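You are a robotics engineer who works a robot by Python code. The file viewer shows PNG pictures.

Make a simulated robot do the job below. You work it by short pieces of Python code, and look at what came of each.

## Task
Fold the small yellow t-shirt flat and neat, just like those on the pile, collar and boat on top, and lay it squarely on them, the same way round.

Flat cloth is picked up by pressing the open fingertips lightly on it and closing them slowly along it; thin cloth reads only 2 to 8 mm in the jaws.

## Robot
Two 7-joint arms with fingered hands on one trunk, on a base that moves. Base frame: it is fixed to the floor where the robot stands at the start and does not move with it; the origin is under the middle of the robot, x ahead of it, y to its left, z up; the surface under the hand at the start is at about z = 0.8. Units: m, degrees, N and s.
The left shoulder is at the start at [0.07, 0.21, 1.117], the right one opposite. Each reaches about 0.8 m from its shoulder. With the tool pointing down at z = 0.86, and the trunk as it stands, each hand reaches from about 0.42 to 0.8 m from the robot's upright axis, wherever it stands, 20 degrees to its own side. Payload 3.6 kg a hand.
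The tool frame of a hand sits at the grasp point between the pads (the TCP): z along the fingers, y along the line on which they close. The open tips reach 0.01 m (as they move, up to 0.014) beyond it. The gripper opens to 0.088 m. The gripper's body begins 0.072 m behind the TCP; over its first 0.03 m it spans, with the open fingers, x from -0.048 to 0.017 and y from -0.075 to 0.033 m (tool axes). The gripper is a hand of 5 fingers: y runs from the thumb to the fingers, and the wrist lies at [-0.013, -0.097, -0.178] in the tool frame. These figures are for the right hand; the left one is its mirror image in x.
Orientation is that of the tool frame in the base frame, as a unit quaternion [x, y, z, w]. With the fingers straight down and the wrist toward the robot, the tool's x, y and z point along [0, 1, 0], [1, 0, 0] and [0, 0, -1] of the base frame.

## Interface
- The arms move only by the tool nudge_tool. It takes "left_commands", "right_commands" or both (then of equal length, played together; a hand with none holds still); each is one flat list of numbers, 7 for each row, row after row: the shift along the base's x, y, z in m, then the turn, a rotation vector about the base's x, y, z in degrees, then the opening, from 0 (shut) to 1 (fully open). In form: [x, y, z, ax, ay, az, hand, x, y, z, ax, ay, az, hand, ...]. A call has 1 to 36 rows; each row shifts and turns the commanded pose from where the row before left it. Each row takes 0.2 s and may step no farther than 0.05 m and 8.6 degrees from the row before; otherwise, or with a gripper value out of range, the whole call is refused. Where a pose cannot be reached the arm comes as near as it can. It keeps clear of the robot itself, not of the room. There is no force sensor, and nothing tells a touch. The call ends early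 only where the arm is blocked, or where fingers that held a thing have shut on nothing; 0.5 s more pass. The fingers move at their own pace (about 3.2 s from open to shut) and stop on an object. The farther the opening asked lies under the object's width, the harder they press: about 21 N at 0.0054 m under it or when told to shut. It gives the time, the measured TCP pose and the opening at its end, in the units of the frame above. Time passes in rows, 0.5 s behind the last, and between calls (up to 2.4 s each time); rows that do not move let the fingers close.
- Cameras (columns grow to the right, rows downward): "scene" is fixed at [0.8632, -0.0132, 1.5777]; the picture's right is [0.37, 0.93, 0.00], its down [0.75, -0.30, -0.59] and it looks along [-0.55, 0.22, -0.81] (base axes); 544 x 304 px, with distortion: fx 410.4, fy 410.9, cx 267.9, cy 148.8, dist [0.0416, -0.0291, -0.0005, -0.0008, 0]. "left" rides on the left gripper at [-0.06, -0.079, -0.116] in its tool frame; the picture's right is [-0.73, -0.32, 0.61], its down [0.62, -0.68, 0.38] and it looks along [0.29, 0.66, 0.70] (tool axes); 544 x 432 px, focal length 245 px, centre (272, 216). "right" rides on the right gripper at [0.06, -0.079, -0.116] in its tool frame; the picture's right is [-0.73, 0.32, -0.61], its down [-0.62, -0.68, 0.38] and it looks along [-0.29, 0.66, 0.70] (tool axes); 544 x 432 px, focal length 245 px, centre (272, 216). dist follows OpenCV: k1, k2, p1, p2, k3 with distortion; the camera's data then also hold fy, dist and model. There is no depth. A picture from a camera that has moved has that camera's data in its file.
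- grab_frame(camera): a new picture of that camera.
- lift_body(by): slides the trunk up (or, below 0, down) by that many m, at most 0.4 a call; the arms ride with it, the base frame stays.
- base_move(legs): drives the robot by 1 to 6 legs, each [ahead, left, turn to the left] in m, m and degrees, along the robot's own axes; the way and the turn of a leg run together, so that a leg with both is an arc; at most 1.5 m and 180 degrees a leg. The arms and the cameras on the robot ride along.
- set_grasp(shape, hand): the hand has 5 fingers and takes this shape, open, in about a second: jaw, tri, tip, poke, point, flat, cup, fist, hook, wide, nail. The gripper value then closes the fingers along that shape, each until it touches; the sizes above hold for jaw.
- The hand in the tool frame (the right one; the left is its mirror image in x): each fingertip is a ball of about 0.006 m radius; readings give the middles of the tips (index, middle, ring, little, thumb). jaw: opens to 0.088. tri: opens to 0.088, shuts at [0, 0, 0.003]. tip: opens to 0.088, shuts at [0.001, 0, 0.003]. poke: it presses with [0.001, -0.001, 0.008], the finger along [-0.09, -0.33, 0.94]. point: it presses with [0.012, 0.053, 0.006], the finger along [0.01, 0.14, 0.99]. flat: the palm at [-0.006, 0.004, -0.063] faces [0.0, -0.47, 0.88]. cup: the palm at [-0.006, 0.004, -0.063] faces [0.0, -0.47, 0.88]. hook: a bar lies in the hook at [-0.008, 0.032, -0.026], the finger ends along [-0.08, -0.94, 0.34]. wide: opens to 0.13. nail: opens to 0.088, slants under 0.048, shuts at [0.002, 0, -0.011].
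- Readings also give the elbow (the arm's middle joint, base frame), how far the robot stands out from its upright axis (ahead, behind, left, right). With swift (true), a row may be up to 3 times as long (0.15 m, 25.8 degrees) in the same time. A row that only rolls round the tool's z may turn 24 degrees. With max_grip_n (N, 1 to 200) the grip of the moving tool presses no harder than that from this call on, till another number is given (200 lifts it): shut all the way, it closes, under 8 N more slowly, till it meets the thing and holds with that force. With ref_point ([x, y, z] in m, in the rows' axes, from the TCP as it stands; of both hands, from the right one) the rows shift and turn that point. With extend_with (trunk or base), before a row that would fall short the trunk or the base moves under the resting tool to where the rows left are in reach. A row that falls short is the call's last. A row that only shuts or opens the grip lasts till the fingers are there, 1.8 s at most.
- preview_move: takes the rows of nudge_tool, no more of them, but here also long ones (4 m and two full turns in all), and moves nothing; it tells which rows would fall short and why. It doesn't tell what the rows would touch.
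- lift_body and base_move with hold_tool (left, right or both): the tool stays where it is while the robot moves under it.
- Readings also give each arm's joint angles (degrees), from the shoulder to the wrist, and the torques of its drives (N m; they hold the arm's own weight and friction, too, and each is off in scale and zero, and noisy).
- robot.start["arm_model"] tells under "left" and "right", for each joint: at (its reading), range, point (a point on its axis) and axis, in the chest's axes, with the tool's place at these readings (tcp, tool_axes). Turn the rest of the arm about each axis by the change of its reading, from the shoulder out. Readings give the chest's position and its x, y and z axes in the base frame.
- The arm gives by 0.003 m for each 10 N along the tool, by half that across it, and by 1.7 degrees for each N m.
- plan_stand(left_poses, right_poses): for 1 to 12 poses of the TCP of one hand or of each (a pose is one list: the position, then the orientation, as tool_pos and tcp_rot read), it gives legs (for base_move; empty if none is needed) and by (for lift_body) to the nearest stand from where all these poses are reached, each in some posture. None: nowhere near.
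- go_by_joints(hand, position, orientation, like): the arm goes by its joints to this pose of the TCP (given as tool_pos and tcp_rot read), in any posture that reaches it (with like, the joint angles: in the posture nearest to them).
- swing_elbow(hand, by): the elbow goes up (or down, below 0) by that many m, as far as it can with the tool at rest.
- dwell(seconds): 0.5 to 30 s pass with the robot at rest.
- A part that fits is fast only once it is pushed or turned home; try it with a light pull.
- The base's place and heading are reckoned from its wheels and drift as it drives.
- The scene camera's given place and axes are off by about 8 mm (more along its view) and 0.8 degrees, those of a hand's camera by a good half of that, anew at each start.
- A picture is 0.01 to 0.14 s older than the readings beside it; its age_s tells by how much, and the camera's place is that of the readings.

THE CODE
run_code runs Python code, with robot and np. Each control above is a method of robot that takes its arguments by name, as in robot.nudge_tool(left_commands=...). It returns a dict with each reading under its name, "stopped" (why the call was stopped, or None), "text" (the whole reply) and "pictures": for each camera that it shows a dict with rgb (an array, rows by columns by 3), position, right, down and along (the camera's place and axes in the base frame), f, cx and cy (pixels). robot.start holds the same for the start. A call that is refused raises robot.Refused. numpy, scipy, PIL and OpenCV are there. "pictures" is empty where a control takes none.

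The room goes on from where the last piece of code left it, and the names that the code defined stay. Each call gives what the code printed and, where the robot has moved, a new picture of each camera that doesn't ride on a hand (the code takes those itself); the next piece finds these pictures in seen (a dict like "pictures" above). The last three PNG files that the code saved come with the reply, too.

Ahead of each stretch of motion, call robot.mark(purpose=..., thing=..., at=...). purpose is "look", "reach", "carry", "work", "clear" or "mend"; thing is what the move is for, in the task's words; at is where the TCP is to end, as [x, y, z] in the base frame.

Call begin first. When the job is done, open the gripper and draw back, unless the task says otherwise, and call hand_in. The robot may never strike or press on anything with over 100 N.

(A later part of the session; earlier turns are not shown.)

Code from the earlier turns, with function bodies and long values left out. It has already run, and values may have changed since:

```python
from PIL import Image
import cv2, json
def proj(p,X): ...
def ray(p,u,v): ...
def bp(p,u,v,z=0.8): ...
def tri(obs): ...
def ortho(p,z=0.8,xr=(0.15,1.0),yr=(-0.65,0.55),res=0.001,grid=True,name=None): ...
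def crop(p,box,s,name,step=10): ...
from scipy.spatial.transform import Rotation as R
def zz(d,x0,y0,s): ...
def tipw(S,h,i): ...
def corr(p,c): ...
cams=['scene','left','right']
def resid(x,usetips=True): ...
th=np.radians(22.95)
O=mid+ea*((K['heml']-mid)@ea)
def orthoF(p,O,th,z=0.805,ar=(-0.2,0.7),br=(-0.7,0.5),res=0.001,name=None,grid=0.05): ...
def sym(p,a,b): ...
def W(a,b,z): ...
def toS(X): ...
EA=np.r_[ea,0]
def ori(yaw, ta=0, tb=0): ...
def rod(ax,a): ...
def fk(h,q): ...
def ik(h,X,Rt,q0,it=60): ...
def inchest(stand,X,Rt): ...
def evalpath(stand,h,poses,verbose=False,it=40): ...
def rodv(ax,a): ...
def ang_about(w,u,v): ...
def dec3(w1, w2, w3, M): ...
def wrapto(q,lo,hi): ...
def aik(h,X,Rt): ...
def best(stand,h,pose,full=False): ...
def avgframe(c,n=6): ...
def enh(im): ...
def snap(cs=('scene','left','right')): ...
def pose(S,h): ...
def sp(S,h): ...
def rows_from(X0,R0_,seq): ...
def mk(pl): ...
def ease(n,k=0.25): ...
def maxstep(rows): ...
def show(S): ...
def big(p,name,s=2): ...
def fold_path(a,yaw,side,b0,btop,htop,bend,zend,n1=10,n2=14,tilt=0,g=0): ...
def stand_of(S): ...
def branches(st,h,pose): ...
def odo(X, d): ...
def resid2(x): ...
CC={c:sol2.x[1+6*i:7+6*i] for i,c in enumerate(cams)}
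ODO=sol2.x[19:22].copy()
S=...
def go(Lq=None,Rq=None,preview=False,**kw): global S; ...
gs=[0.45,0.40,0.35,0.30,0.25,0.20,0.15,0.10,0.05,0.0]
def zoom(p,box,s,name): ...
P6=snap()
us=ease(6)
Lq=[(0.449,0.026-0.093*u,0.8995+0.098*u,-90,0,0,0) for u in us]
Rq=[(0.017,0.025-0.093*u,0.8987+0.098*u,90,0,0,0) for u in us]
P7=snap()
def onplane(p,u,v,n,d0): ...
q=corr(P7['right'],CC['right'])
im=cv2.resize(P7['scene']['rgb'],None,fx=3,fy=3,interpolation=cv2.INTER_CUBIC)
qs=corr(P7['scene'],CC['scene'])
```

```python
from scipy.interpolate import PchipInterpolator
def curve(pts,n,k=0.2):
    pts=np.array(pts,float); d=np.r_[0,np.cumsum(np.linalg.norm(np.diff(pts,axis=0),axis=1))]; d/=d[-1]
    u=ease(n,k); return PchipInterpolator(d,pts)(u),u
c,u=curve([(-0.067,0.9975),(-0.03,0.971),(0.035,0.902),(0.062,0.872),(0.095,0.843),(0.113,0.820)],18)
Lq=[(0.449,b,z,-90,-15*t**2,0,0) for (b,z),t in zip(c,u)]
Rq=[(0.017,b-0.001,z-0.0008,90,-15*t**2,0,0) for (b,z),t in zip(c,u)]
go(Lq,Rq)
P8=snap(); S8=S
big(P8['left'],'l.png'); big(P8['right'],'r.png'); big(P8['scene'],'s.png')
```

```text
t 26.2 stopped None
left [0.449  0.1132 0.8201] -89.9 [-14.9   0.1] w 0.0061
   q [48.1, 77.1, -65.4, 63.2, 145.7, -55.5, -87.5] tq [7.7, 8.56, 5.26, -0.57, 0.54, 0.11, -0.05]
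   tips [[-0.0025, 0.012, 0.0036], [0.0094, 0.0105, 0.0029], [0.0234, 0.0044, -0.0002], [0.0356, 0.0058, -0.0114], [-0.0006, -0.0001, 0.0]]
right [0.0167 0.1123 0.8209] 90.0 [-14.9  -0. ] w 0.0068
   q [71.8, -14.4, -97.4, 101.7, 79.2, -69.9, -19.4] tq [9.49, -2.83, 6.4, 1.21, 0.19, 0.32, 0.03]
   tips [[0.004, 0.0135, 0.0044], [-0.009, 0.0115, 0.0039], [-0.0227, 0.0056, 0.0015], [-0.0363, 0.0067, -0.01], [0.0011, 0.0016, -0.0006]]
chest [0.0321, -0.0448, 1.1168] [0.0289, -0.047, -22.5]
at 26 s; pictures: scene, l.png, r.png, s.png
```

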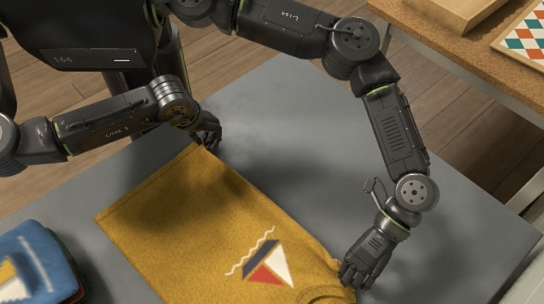

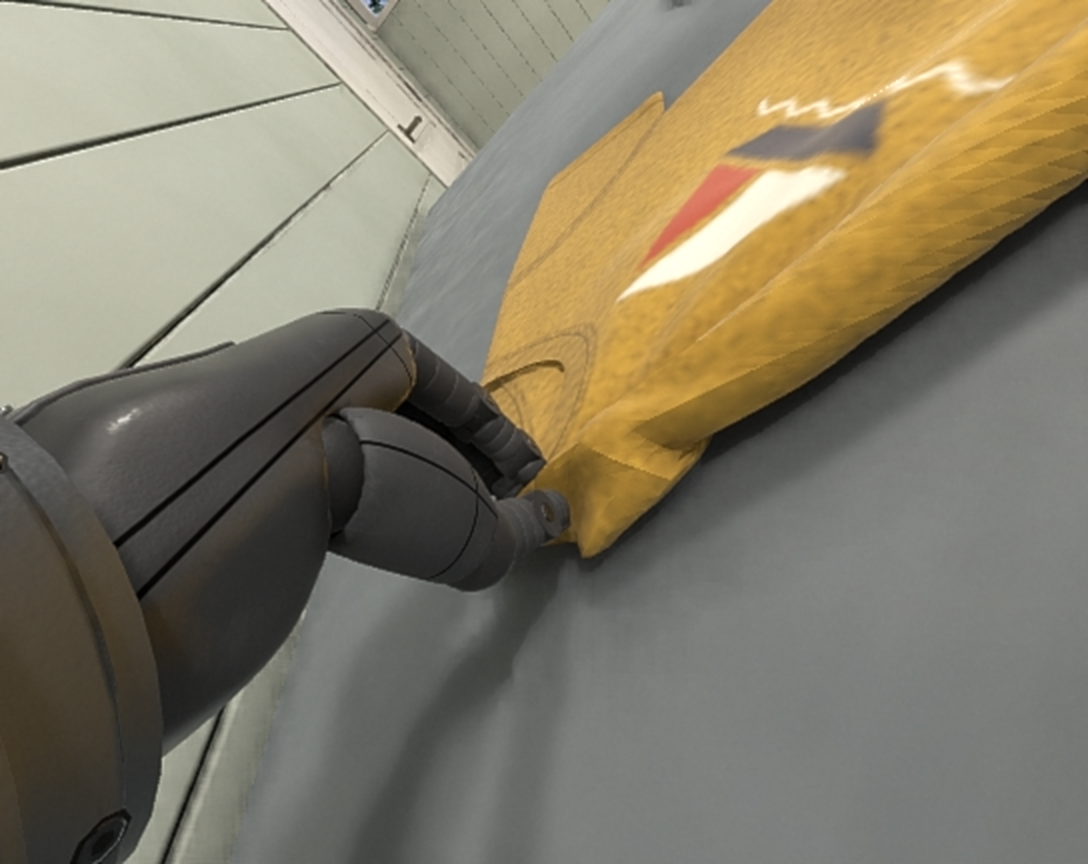

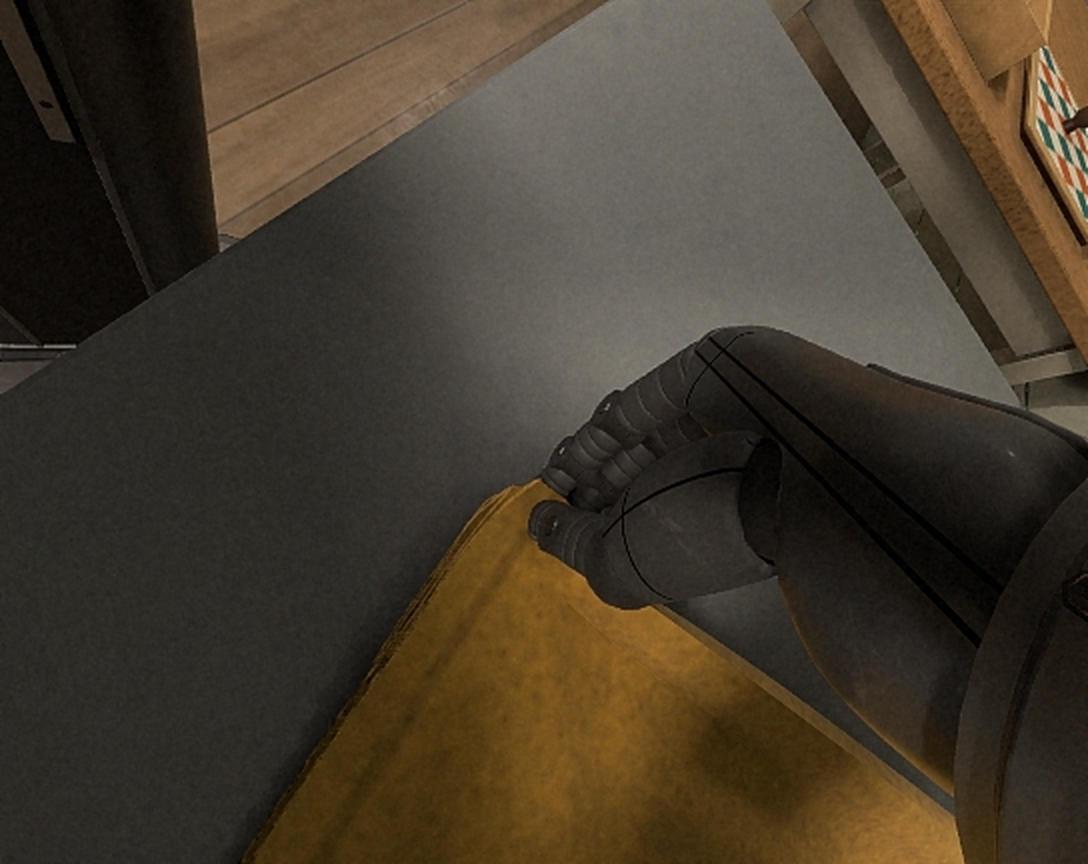

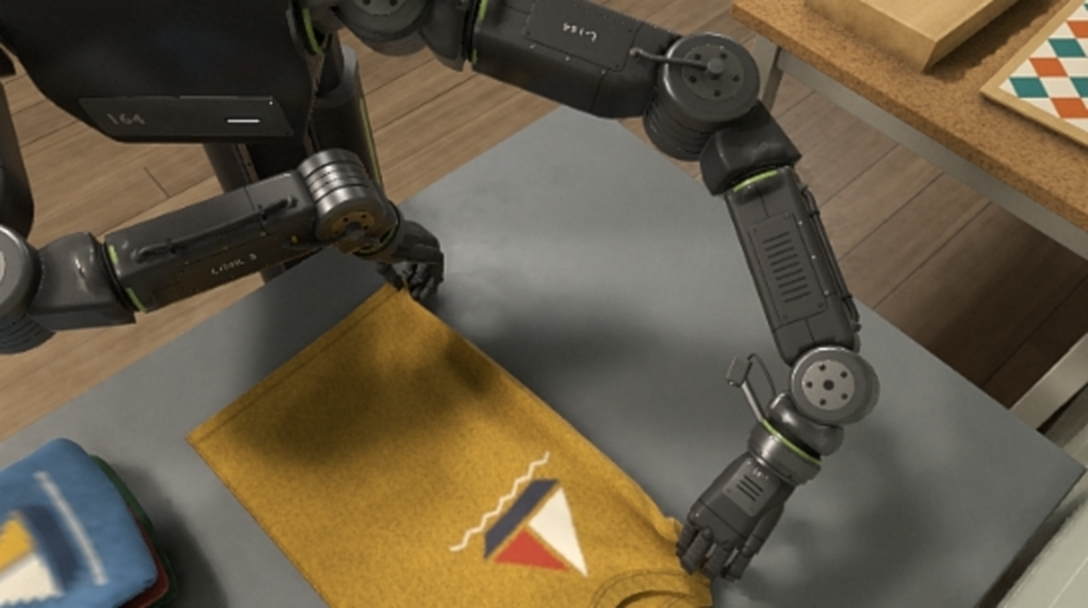

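```python
def scn(p):  # scene camera expressed in the odometry frame
    q=corr(p,CC['scene']); Rz=R.from_rotvec([0,0,ODO[2]]).as_matrix(); q['position']=odo(q['position'],ODO)
    for k in ('right','down','along'): q[k]=Rz@q[k]
    return q
def cam(PP,c): return scn(PP[c]) if c=='scene' else corr(PP[c],CC[c])
PA={c:avgframe(c) for c in cams}
orthoF(cam(PA,'scene'),O,th,z=0.808,ar=(-0.06,0.55),br=(-0.3,0.22),res=0.0006,name='a.png')
zoom(PA['left'],(230,20,544,310),4,'l.png'); zoom(PA['right'],(110,220,330,432),5,'r.png')
```

```text
at 26 s; pictures: a.png, l.png, r.png
```

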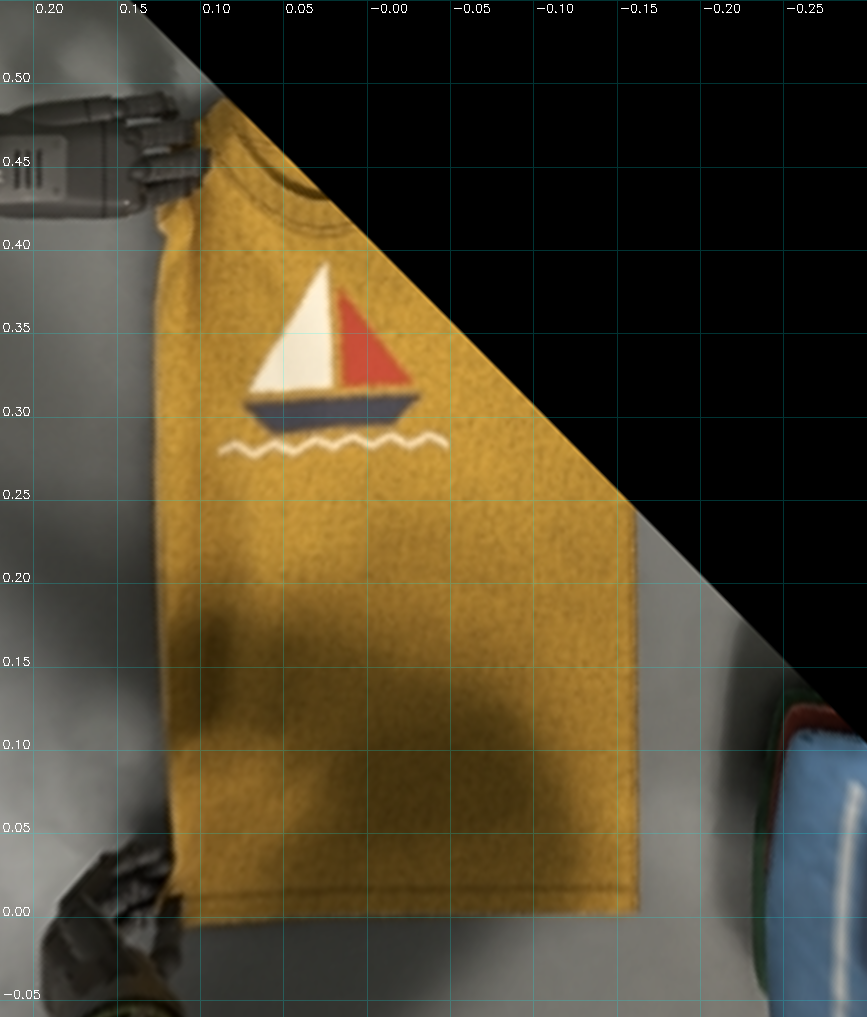

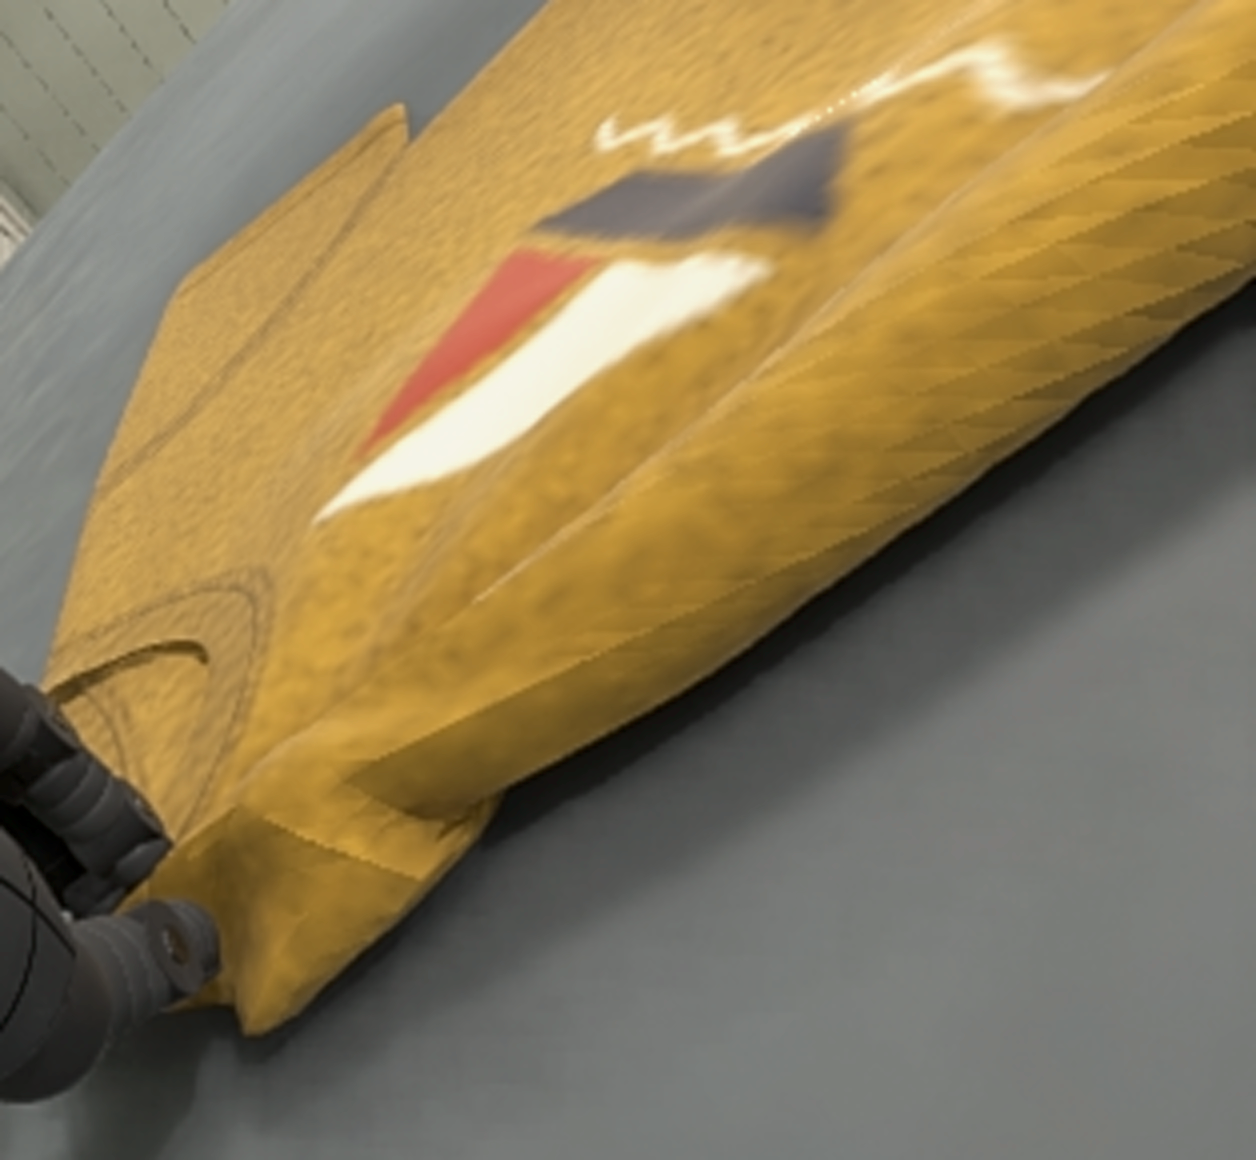

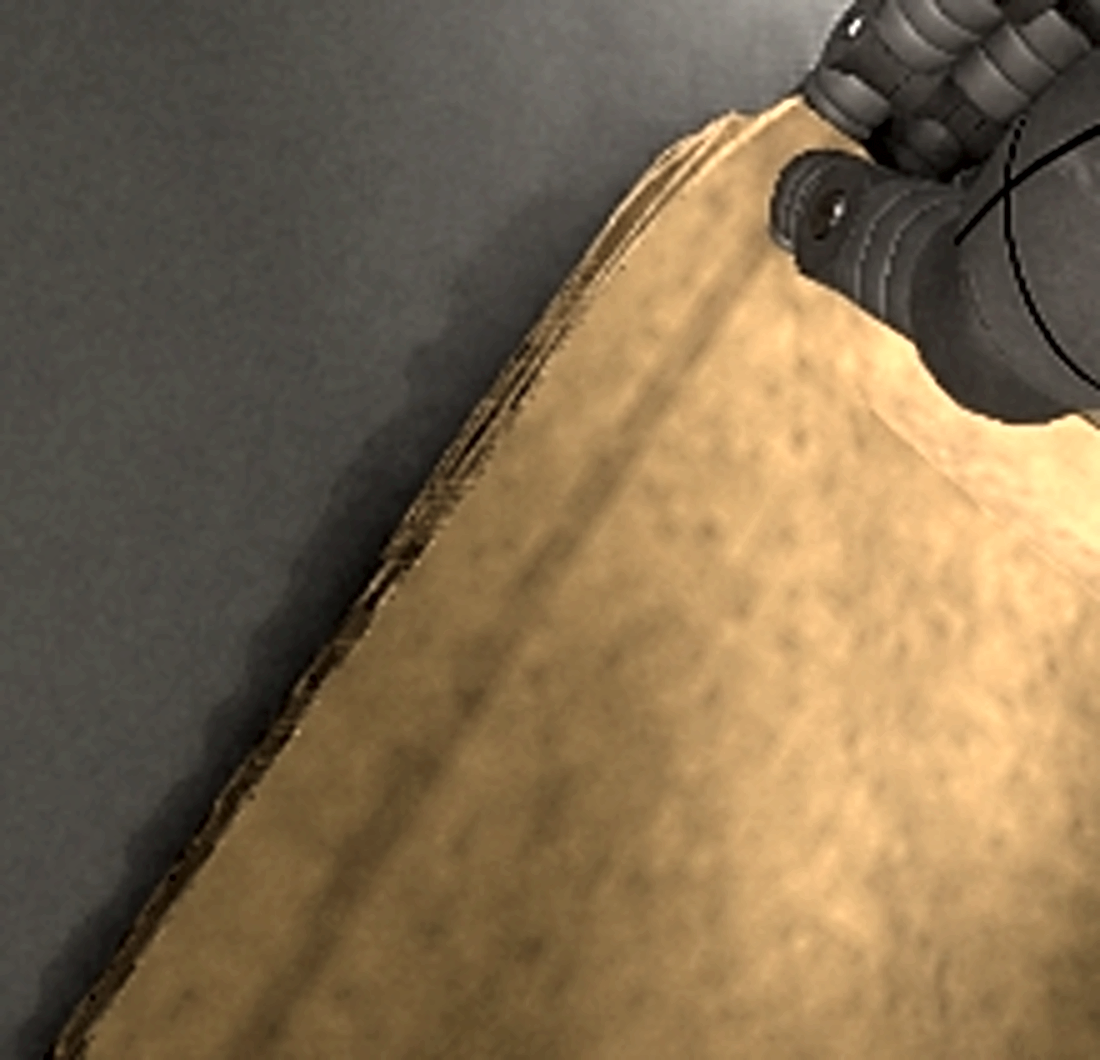

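```python
qs=cam(PA,'scene'); ql=cam(PA,'left')
def o2px(q,col,row,ar1,br1,res,z):
    return [float(v) for v in proj(q,W(ar1-row*res,br1-col*res,z))]
pairs={'wt':((327,261),(312,524)),'wo':((249,392),(775,268)),'wi':((333,387),(622,263)),'ro':((415,384),(520,250)),'hr':((423,394),(530,229)),'hl':((243,403),(835,218)),'hbl':((270,433),(852,122)),'hbr':((396,423),(640,172)),'vr':((449,446),(612,120)),'vl':((219,452),(1110,76)),'vpk':((255,457),(985,50))}
for k,(a_,b_) in pairs.items():
    X,e=tri([(qs,*o2px(qs,*a_,0.55,0.22,0.0006,0.808)),(ql,230+b_[0]/4-.5,20+b_[1]/4-.5)]); print(k,np.round(toS(X),4),np.round(e[0],4))
```

```text
wt [0.3943 0.0226 0.8125] 0.0001
wo [0.317  0.0684 0.8145] 0.0004
wi [0.3179 0.0202 0.8078] 0.0001
ro [ 0.3184 -0.0281  0.8037] 0.0001
hr [ 0.3126 -0.033   0.8038] 0.0002
hl [0.3099 0.0717 0.8162] 0.0005
hbl [0.2932 0.0551 0.8171] 0.0003
hbr [ 0.294  -0.0163  0.8026] 0.0006
vr [ 0.2808 -0.0485  0.8032] 0.0001
vl [0.2817 0.0858 0.8146] 0.0009
vpk [0.2792 0.0639 0.8166] 0.0007
at 26 s; pictures: none, as the robot has not moved
```

```python
u=ease(7)
Lq=[(0.450,0.113+0.05*t,0.820-0.002*t,-90,-15,0,0) for t in u]
Rq=[(0.016,0.112+0.05*t,0.8192-0.002*t,90,-15+13*t,0,0) for t in u]
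go(Lq,Rq,preview=True)
go(Lq,Rq)
PA={c:avgframe(c) for c in cams}
orthoF(cam(PA,'scene'),O,th,z=0.808,ar=(-0.06,0.55),br=(-0.3,0.22),res=0.0006,name='a.png')
zoom(PA['left'],(230,20,544,310),4,'l.png'); zoom(PA['right'],(110,220,330,432),5,'r.png')
```

```text
left (np.float64(0.0089), np.float64(0.0)) 7
right (np.float64(0.0089), np.float64(2.31)) 7
every row is in reach
left fingertips at the last pose, as now bent (base frame): [[0.665, 0.261, 0.817], [0.674, 0.267, 0.818], [0.685, 0.279, 0.819], [0.695, 0.284, 0.83], [0.661, 0.273, 0.818]]
right fingertips at the last pose, as now bent (base frame): [[0.253, 0.114, 0.814], [0.265, 0.118, 0.814], [0.281, 0.117, 0.817], [0.292, 0.124, 0.828], [0.26, 0.104, 0.819]]
t 28.0 stopped None
left [0.4495 0.1628 0.8187] -89.9 [-14.9   0.1] w 0.0061
   q [43.8, 80.7, -64.7, 60.3, 151.6, -59.7, -94.2] tq [6.84, 10.81, 4.98, -1.13, 0.63, 0.02, -0.06]
   tips [[-0.0025, 0.012, 0.0036], [0.0094, 0.0105, 0.0029], [0.0234, 0.0044, -0.0002], [0.0356, 0.0058, -0.0114], [-0.0006, -0.0001, 0.0]]
right [0.0151 0.1621 0.8181] 90.0 [-2.3  0.2] w 0.0068
   q [61.5, -14.6, -94.5, 99.9, 76.5, -65.2, -23.7] tq [8.51, -3.63, 5.72, 2.07, 0.35, 0.54, 0.01]
   tips [[0.004, 0.0135, 0.0044], [-0.009, 0.0115, 0.0039], [-0.0227, 0.0056, 0.0015], [-0.0363, 0.0067, -0.01], [0.0006, 0.0023, -0.0013]]
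chest [0.0319, -0.0448, 1.1163] [0.0289, -0.047, -22.5]
at 28 s; pictures: scene, a.png, l.png, r.png
```

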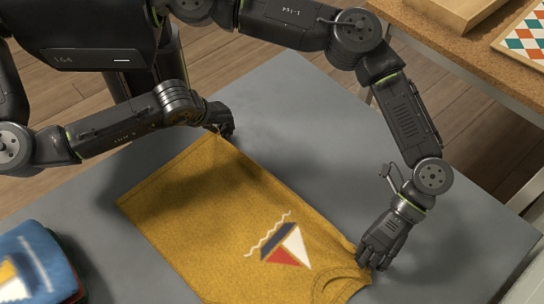

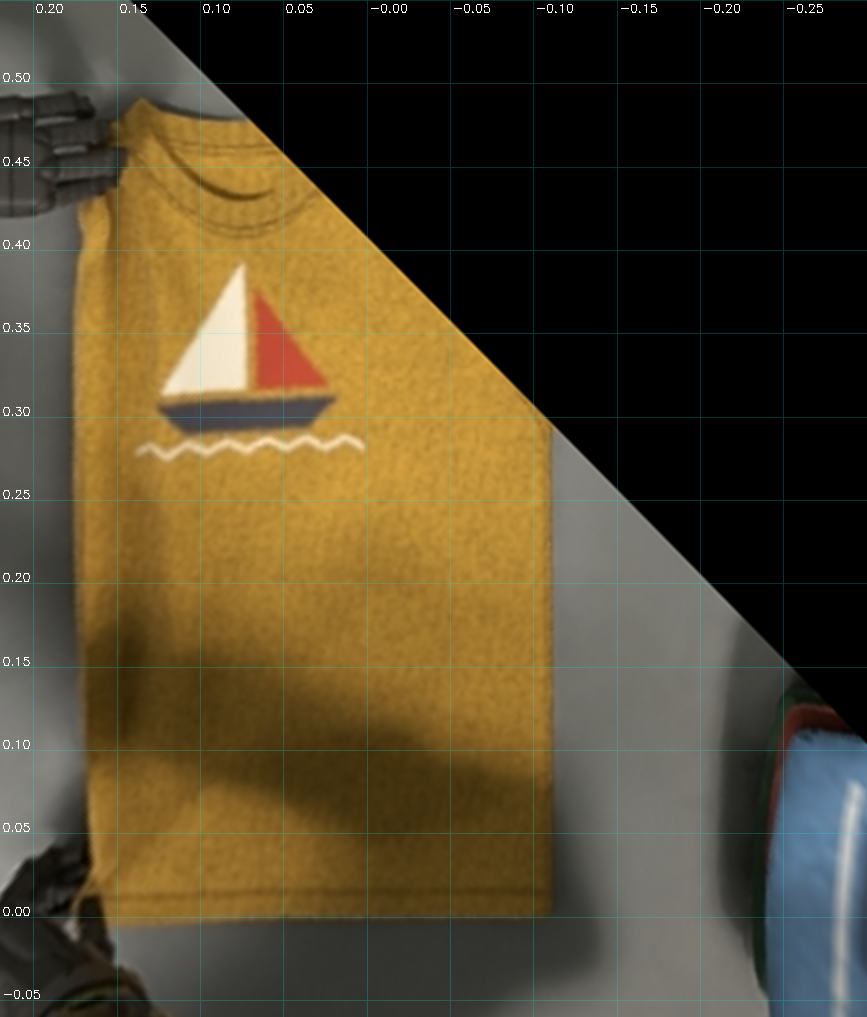

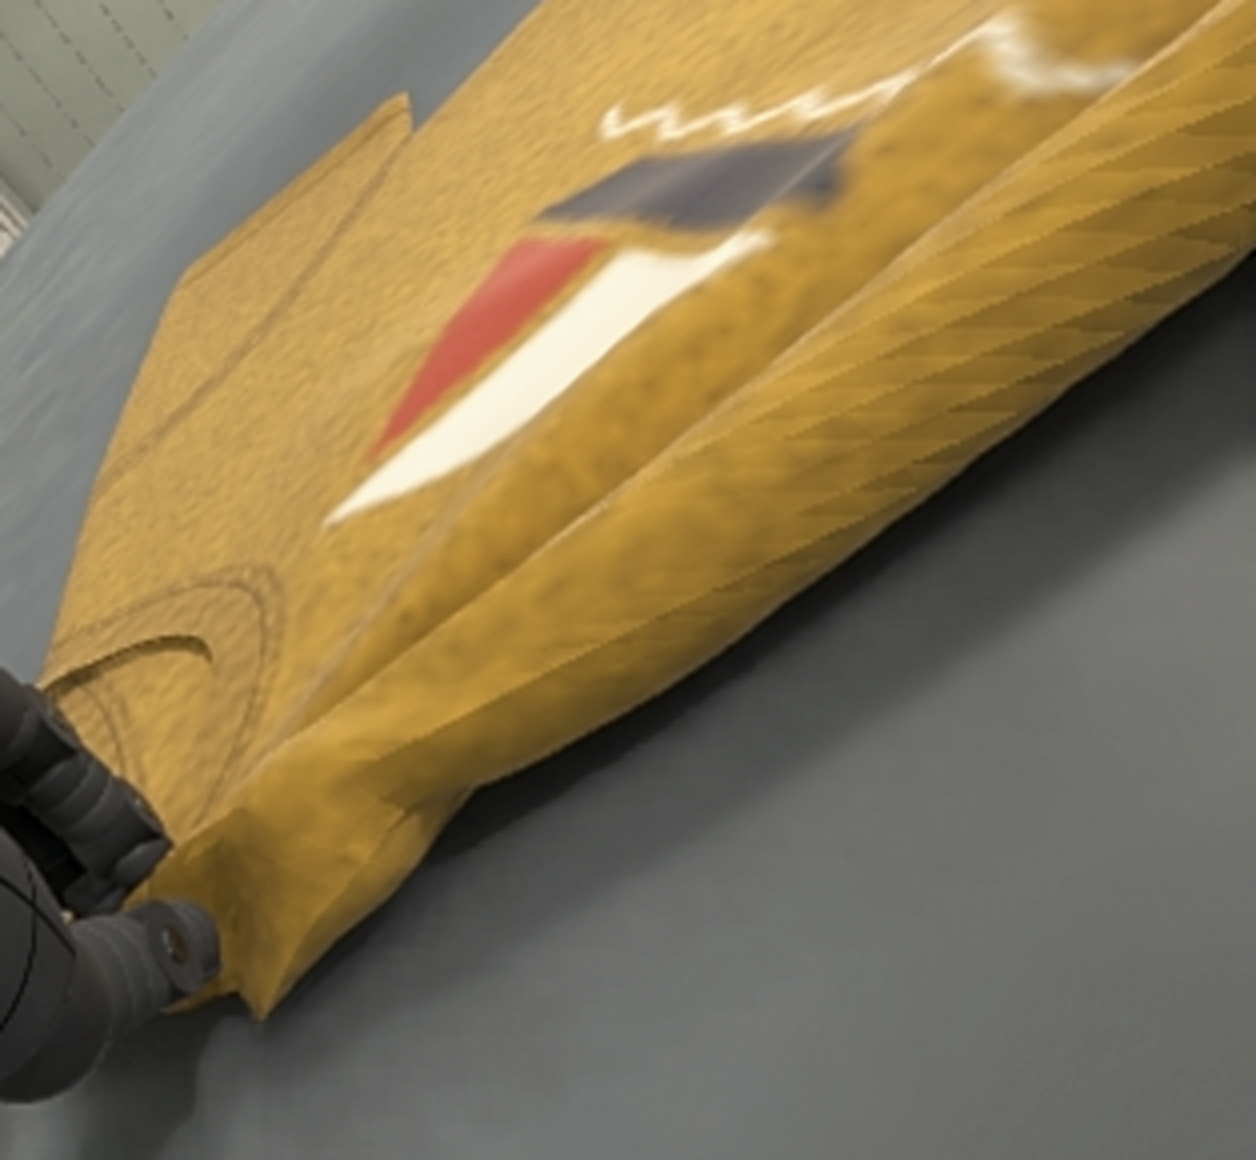

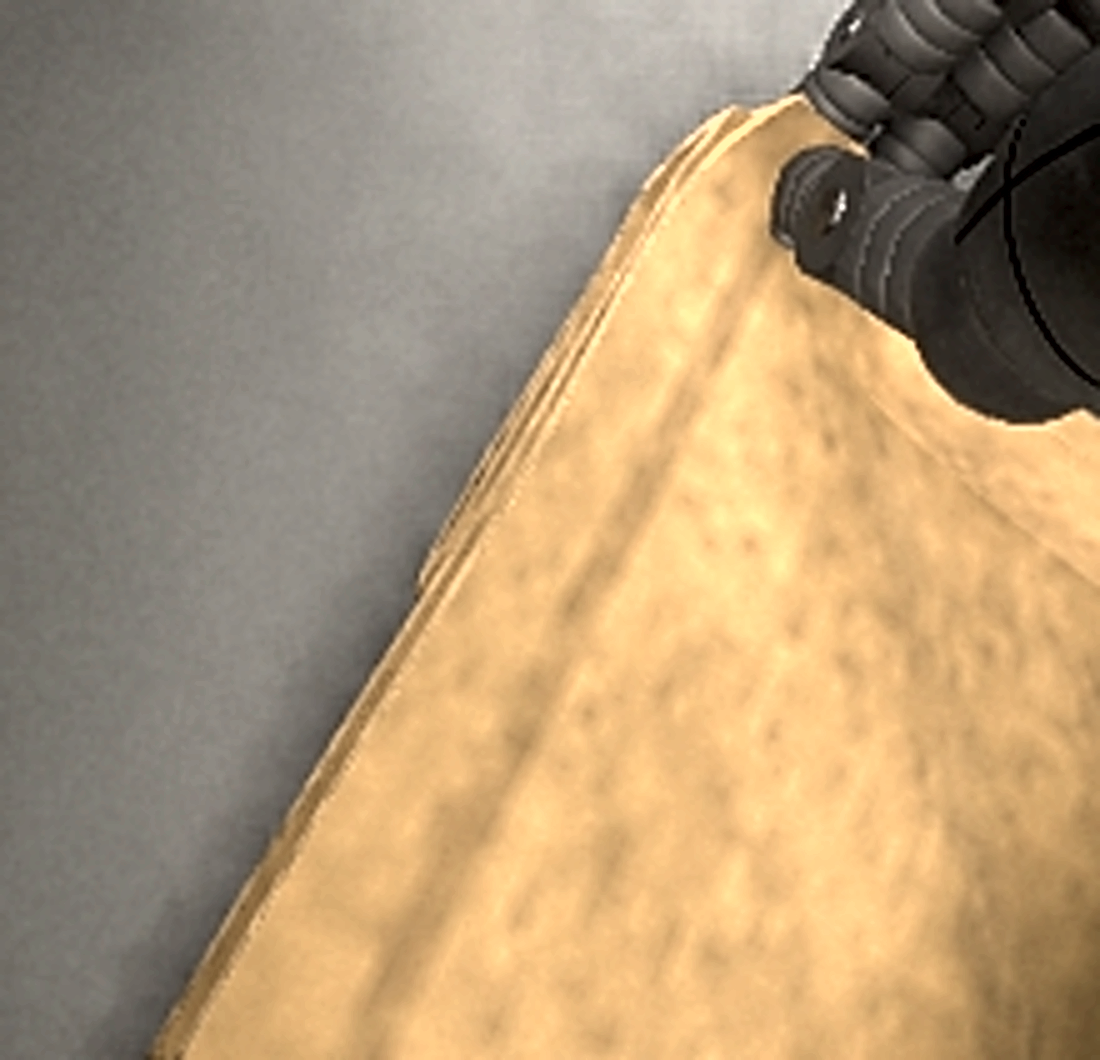

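```python
robot.mark(purpose='clear',thing='yellow t-shirt, left fold',at=list(W(0.449,0.168,0.87)))
seq=[(0.0,0.000,0.12),(0.001,0.002,0.2),(0.002,0.004,0.28),(0.004,0.007,0.36),(0.006,0.014,0.44),(0.007,0.028,0.5),(0.004,0.046,0.5)]
Lq=[(0.449,0.163+db,0.818+dz,-90,-15,0,g) for db,dz,g in seq]
Rq=[(0.017,0.162+db,0.8172+dz,90,-2,0,g) for db,dz,g in seq]
go(Lq,Rq)
robot.mark(purpose='reach',thing='yellow t-shirt, right fold line at shoulder and hem',at=list(W(0.443,-0.027,0.81)))
c,u=curve([(0.167,0.864),(0.14,0.882),(0.06,0.89),(-0.005,0.875),(-0.027,0.855)],9)
Lq=[(0.449-0.006*t,b,z,-90,-15*(1-t)-1.4*t,0,0.5) for (b,z),t in zip(c,u)]
Rq=[(0.017+0.003*t,b-0.001,z-0.0008,90,-2*(1-t)+1.4*t,0,0.5) for (b,z),t in zip(c,u)]
go(Lq,Rq)
PA={c:avgframe(c,4) for c in cams}; P9=PA; S9=S
orthoF(cam(PA,'scene'),O,th,z=0.806,ar=(-0.06,0.55),br=(-0.3,0.22),res=0.0006,name='a.png')
big(PA['left'],'l.png'); big(PA['right'],'r.png')
```

```text
t 30.5 stopped None
left [0.4486 0.167  0.8638] -89.9 [-14.8   0.1] w 0.0422
   q [46.6, 85.1, -62.5, 65.1, 148.3, -61.6, -88.2] tq [6.93, 8.98, 5.31, -0.58, 0.56, -0.01, 0.03]
   tips [[-0.0046, 0.028, 0.0032], [0.0089, 0.0287, 0.0026], [0.023, 0.028, 0.0004], [0.0359, 0.03, -0.0104], [-0.0002, -0.0285, 0.0031]]
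right [0.0159 0.1666 0.8643] 90.0 [-2.2  0.1] w 0.0433
   q [66.9, -16.5, -90.5, 102.1, 80.7, -67.4, -19.8] tq [9.8, -3.66, 5.96, 1.17, 0.3, 0.52, 0.01]
   tips [[0.0055, 0.0267, 0.0037], [-0.0087, 0.0282, 0.0033], [-0.0233, 0.0289, 0.0005], [-0.0356, 0.0293, -0.0097], [0.0, -0.028, 0.0027]]
chest [0.032, -0.0446, 1.1163] [0.0289, -0.047, -22.5]
t 32.8 stopped None
left [ 0.4428 -0.0272  0.8555] -90.1 [-1.4  0.1] w 0.0422
   q [67.0, 60.0, -68.8, 64.5, 108.4, -59.0, -51.3] tq [11.29, 3.65, 5.03, 0.8, 0.34, 0.45, 0.02]
   tips [[-0.0046, 0.028, 0.0032], [0.0089, 0.0287, 0.0026], [0.023, 0.028, 0.0004], [0.0359, 0.03, -0.0104], [-0.0002, -0.0285, 0.0031]]
right [ 0.0187 -0.0271  0.8551] 89.9 [ 1.3 -0.1] w 0.0433
   q [70.7, 14.5, -86.5, 108.2, 98.9, -66.7, -47.6] tq [12.03, -0.11, 5.82, 0.97, 0.35, 0.41, 0.0]
   tips [[0.0055, 0.0267, 0.0037], [-0.0087, 0.0282, 0.0033], [-0.0231, 0.0268, 0.0005], [-0.0356, 0.0293, -0.0097], [0.0, -0.028, 0.0027]]
chest [0.0325, -0.0463, 1.1177] [0.0289, -0.047, -22.5]
at 33 s; pictures: scene, a.png, l.png, r.png
```

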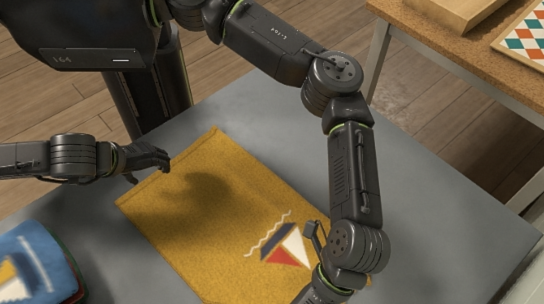

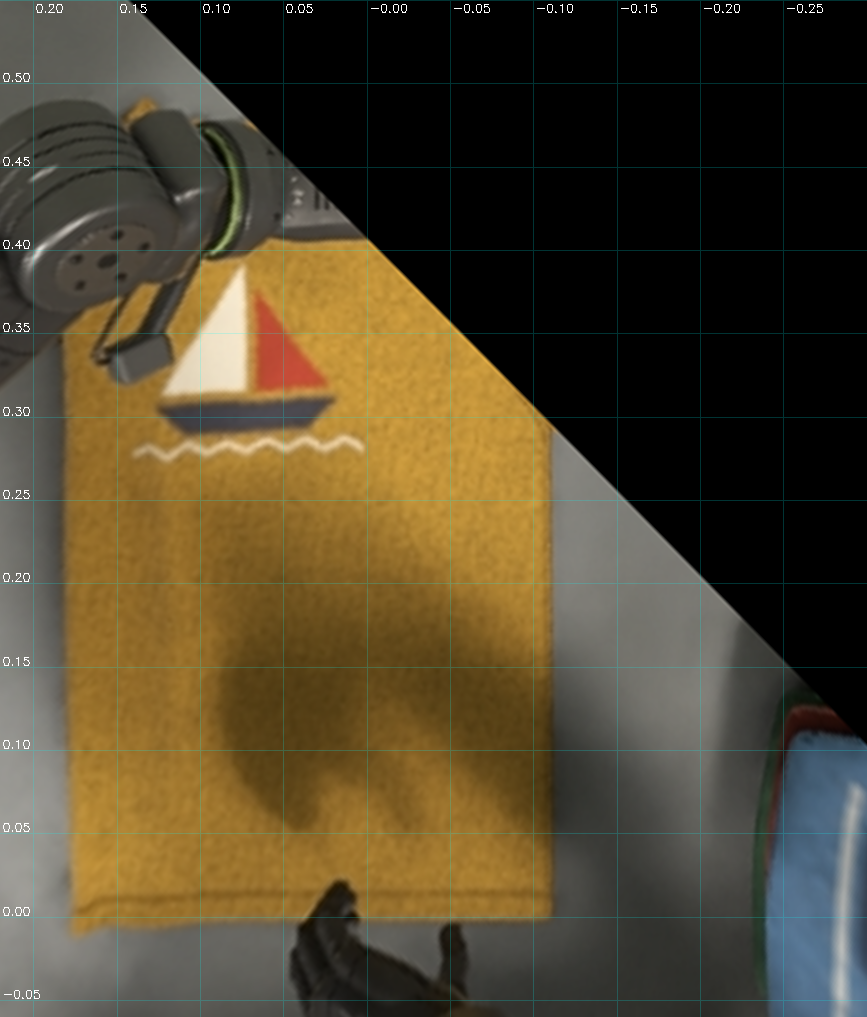

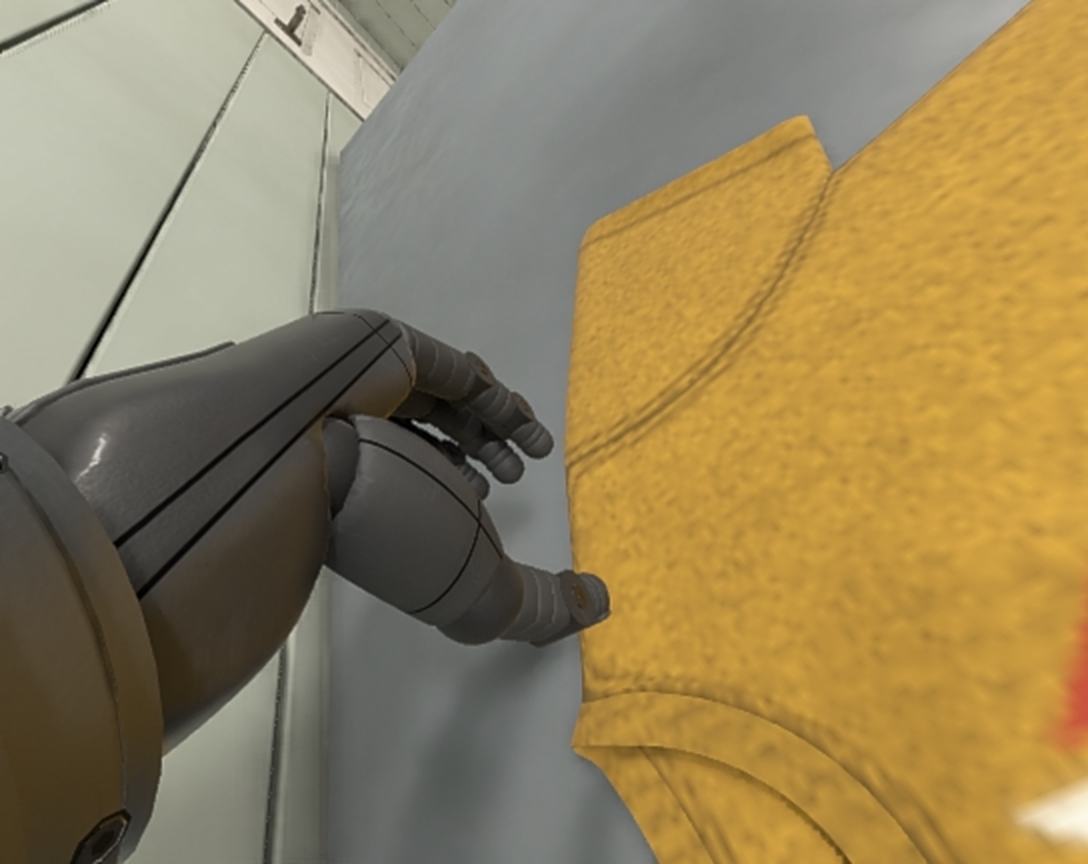

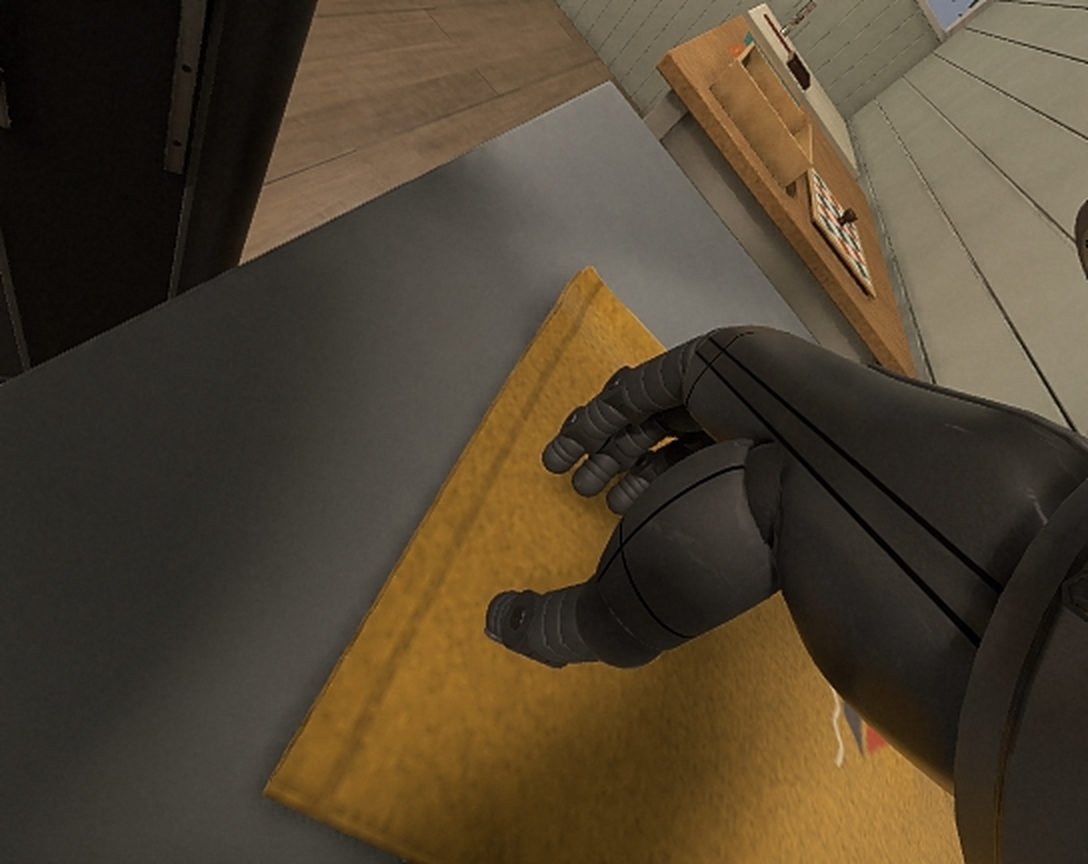

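```python
orthoF(cam(PA,'left'),O,th,z=0.8036,ar=(0.2,0.55),br=(-0.25,0.15),res=0.0005,grid=0.02,name='l.png')
orthoF(cam(PA,'right'),O,th,z=0.8036,ar=(-0.06,0.15),br=(-0.15,0.22),res=0.0005,grid=0.02,name='r.png')
Lq=[(0.445,-0.018,0.812,-90,0,0,0.5)]+fold_path(0.445,-90,-1,-0.018,0.172,1.005,-0.005,0.82,tilt=15)
Rq=[(0.02,-0.018,0.812,90,0,0,0.5)]+fold_path(0.02,90,-1,-0.018,0.16,0.98,-0.005,0.82,tilt=15)
go(Lq,Rq,preview=True)
```

```text
left (np.float64(0.044), np.float64(1.4)) 25
right (np.float64(0.0434), np.float64(1.4)) 25
every row is in reach
left fingertips at the last pose, as now bent (base frame): [[0.728, 0.09, 0.809], [0.741, 0.095, 0.81], [0.754, 0.1, 0.813], [0.768, 0.101, 0.822], [0.711, 0.142, 0.825]]
right fingertips at the last pose, as now bent (base frame): [[0.315, -0.026, 0.824], [0.328, -0.02, 0.825], [0.341, -0.015, 0.828], [0.354, -0.012, 0.838], [0.341, -0.074, 0.811]]
at 33 s; pictures: scene, l.png, r.png
```

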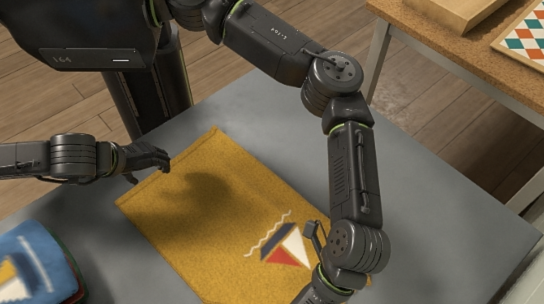

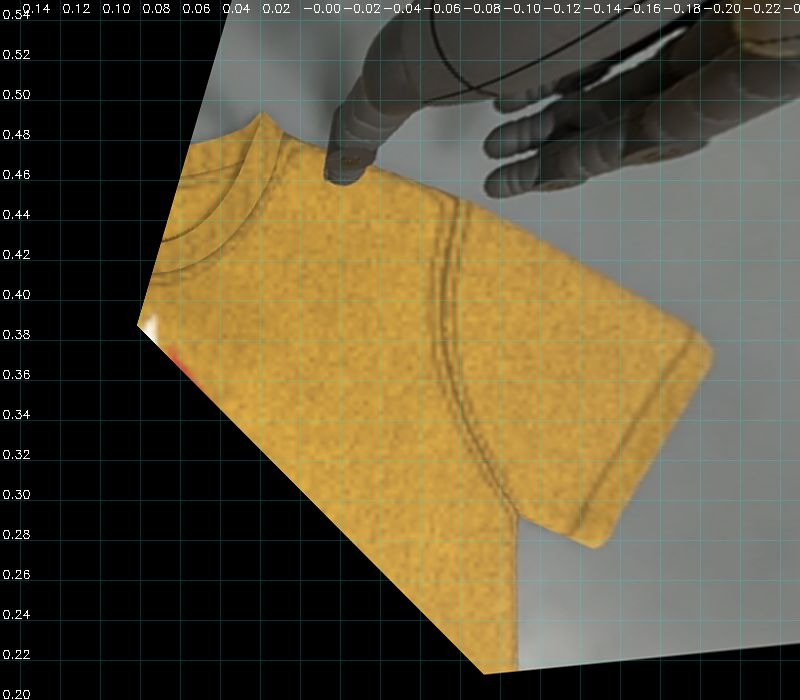

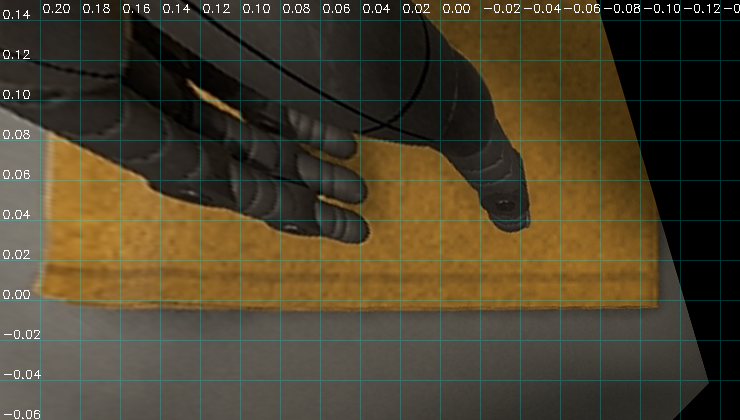

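```python
us=[0.2,0.5,0.76,0.92,1.0]
Lq=[(0.443+0.001*u,-0.027+0.008*min(1,u*1.3),0.855+(0.8093-0.855)*u,-90,-1.6,0,0.5) for u in us]
Rq=[(0.020-0.001*u,-0.028+0.003*min(1,u*1.3),0.8542+(0.8084-0.8542)*u,90,1.6,0,0.5) for u in us]
go(Lq,Rq)
PA=snap(); crop(PA['left'],(200,160,400,360),4,'l.png'); crop(PA['right'],(150,160,350,360),4,'r.png')
```

```text
t 34.4 stopped None
left [ 0.4433 -0.0192  0.8117] -90.1 [-1.3  0. ] w 0.0426
   q [61.6, 58.4, -67.6, 60.8, 110.0, -55.8, -56.6] tq [9.84, 4.03, 3.39, 0.42, 0.09, 0.18, -0.01]
   tips [[-0.0046, 0.028, 0.0032], [0.0089, 0.0287, 0.0026], [0.023, 0.028, 0.0004], [0.0359, 0.03, -0.0104], [-0.0002, -0.0285, 0.0031]]
right [ 0.0177 -0.0246  0.8113] 90.0 [ 1.2 -0. ] w 0.0437
   q [66.3, 14.1, -89.7, 105.1, 95.1, -64.3, -51.0] tq [10.46, -0.68, 4.51, 0.87, 0.18, 0.1, -0.04]
   tips [[0.0055, 0.0267, 0.0037], [-0.0087, 0.0282, 0.0033], [-0.0231, 0.0293, -0.0001], [-0.0356, 0.0293, -0.0097], [0.0, -0.028, 0.0027]]
chest [0.0313, -0.0465, 1.1179] [0.0289, -0.047, -22.5]
at 34 s; pictures: scene, l.png, r.png
```

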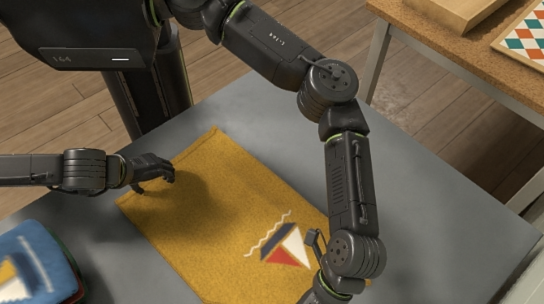

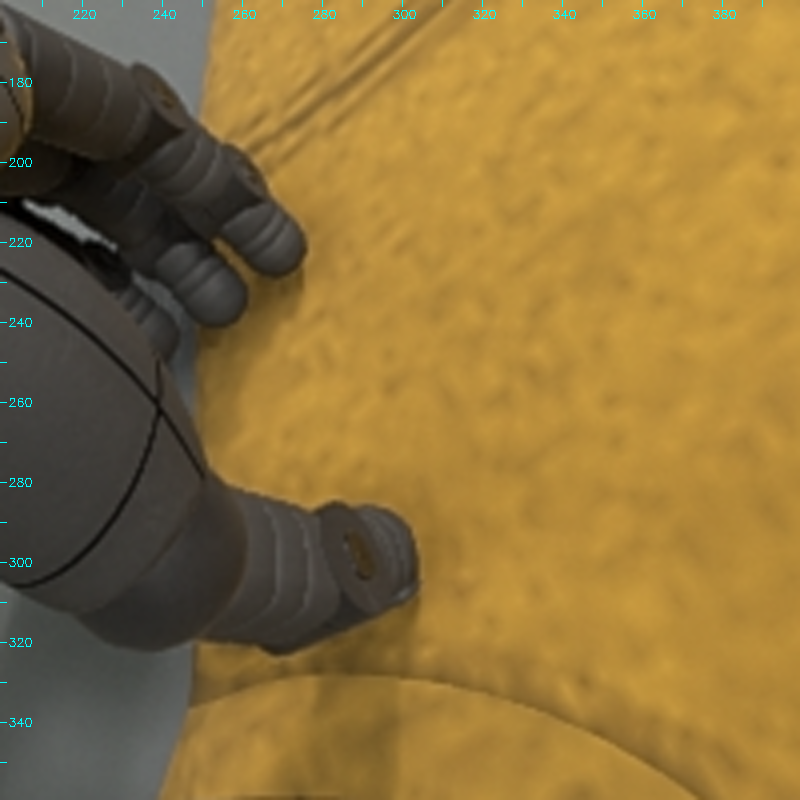

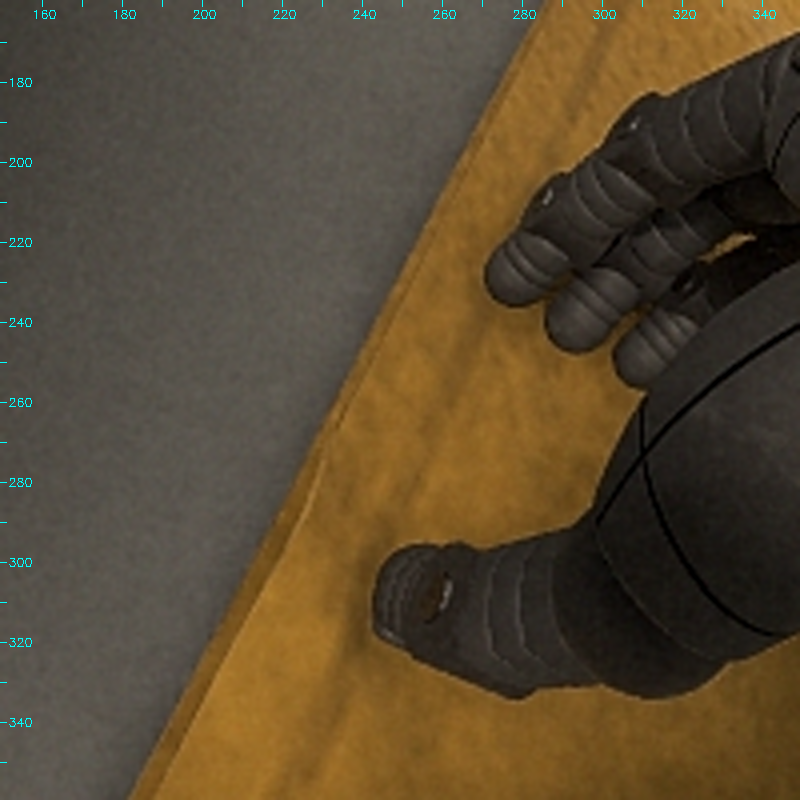

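```python
robot.mark(purpose='work',thing='yellow t-shirt: pinch the right fold line and fold the right side under',at=list(W(0.444,-0.005,0.82)))
go([(0.444,-0.019,0.8093,-90,-1.6,0,g) for g in gs],[(0.019,-0.025,0.8084,90,1.6,0,g) for g in gs])
PA=snap(); zoom(PA['right'],(170,190,330,360),5,'r0.png')
if 0.003<S['left_grip_width']<0.016 and 0.003<S['right_grip_width']<0.016:
    us=[0.06,0.17,0.33,0.52,0.72,0.88,1.0]
    Lq=[(0.444+0.002*u,-0.019+0.083*u**1.25,0.8093+0.10*u,-90,-1.6*(1-u),0,0) for u in us]
    Rq=[(0.019-0.002*u,-0.025+0.078*u**1.25,0.8084+0.094*u,90,1.6*(1-u),0,0) for u in us]
    go(Lq,Rq)
PA=snap(); big(PA['left'],'l.png'); big(PA['right'],'r.png')
```

```text
t 38.1 stopped None
left [ 0.4435 -0.0193  0.8109] -90.1 [-1.5  0.1] w 0.0072
   q [61.4, 58.4, -67.6, 60.8, 110.2, -55.6, -56.7] tq [10.43, 4.88, 3.88, 0.4, 0.14, 0.05, 0.0]
   tips [[-0.0051, 0.011, 0.0029], [0.0092, 0.0093, 0.0033], [0.0228, 0.0064, 0.0001], [0.0356, 0.0072, -0.0105], [-0.0014, -0.0004, -0.0008]]
right [ 0.0176 -0.0244  0.8107] 89.9 [1.7 0.2] w 0.0087
   q [66.1, 14.2, -89.5, 104.9, 95.5, -64.4, -51.3] tq [11.49, -0.45, 4.42, 1.03, 0.15, -0.1, 0.0]
   tips [[0.0054, 0.0113, 0.0031], [-0.0083, 0.0118, 0.0037], [-0.0234, 0.0062, 0.0002], [-0.0356, 0.0079, -0.0105], [0.002, 0.0011, -0.002]]
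chest [0.0316, -0.0462, 1.1178] [0.0289, -0.047, -22.5]
t 40.2 stopped None
left [0.4458 0.0635 0.9095] -90.0 [-0.2  0. ] w 0.0034
   q [66.4, 73.3, -63.2, 72.3, 111.2, -67.3, -52.9] tq [10.3, 5.23, 6.04, -0.1, 0.32, 0.37, -0.07]
   tips [[-0.0009, 0.0114, 0.0035], [0.0089, 0.0069, 0.0035], [0.0225, 0.0032, 0.0008], [0.0348, 0.004, -0.0096], [-0.0018, 0.0011, -0.0008]]
right [0.0164 0.0536 0.9032] 89.9 [0.2 0.1] w 0.0068
   q [75.4, 2.5, -85.1, 110.8, 96.1, -66.3, -31.0] tq [11.89, -1.39, 6.38, 0.76, 0.47, 0.49, 0.09]
   tips [[0.0053, 0.0122, 0.0049], [-0.0104, 0.0111, 0.0033], [-0.0236, 0.0047, 0.0015], [-0.0367, 0.0068, -0.0099], [0.0014, 0.0019, -0.0024]]
chest [0.0322, -0.0455, 1.117] [0.0289, -0.047, -22.5]
at 41 s; pictures: scene, r0.png, l.png, r.png
```

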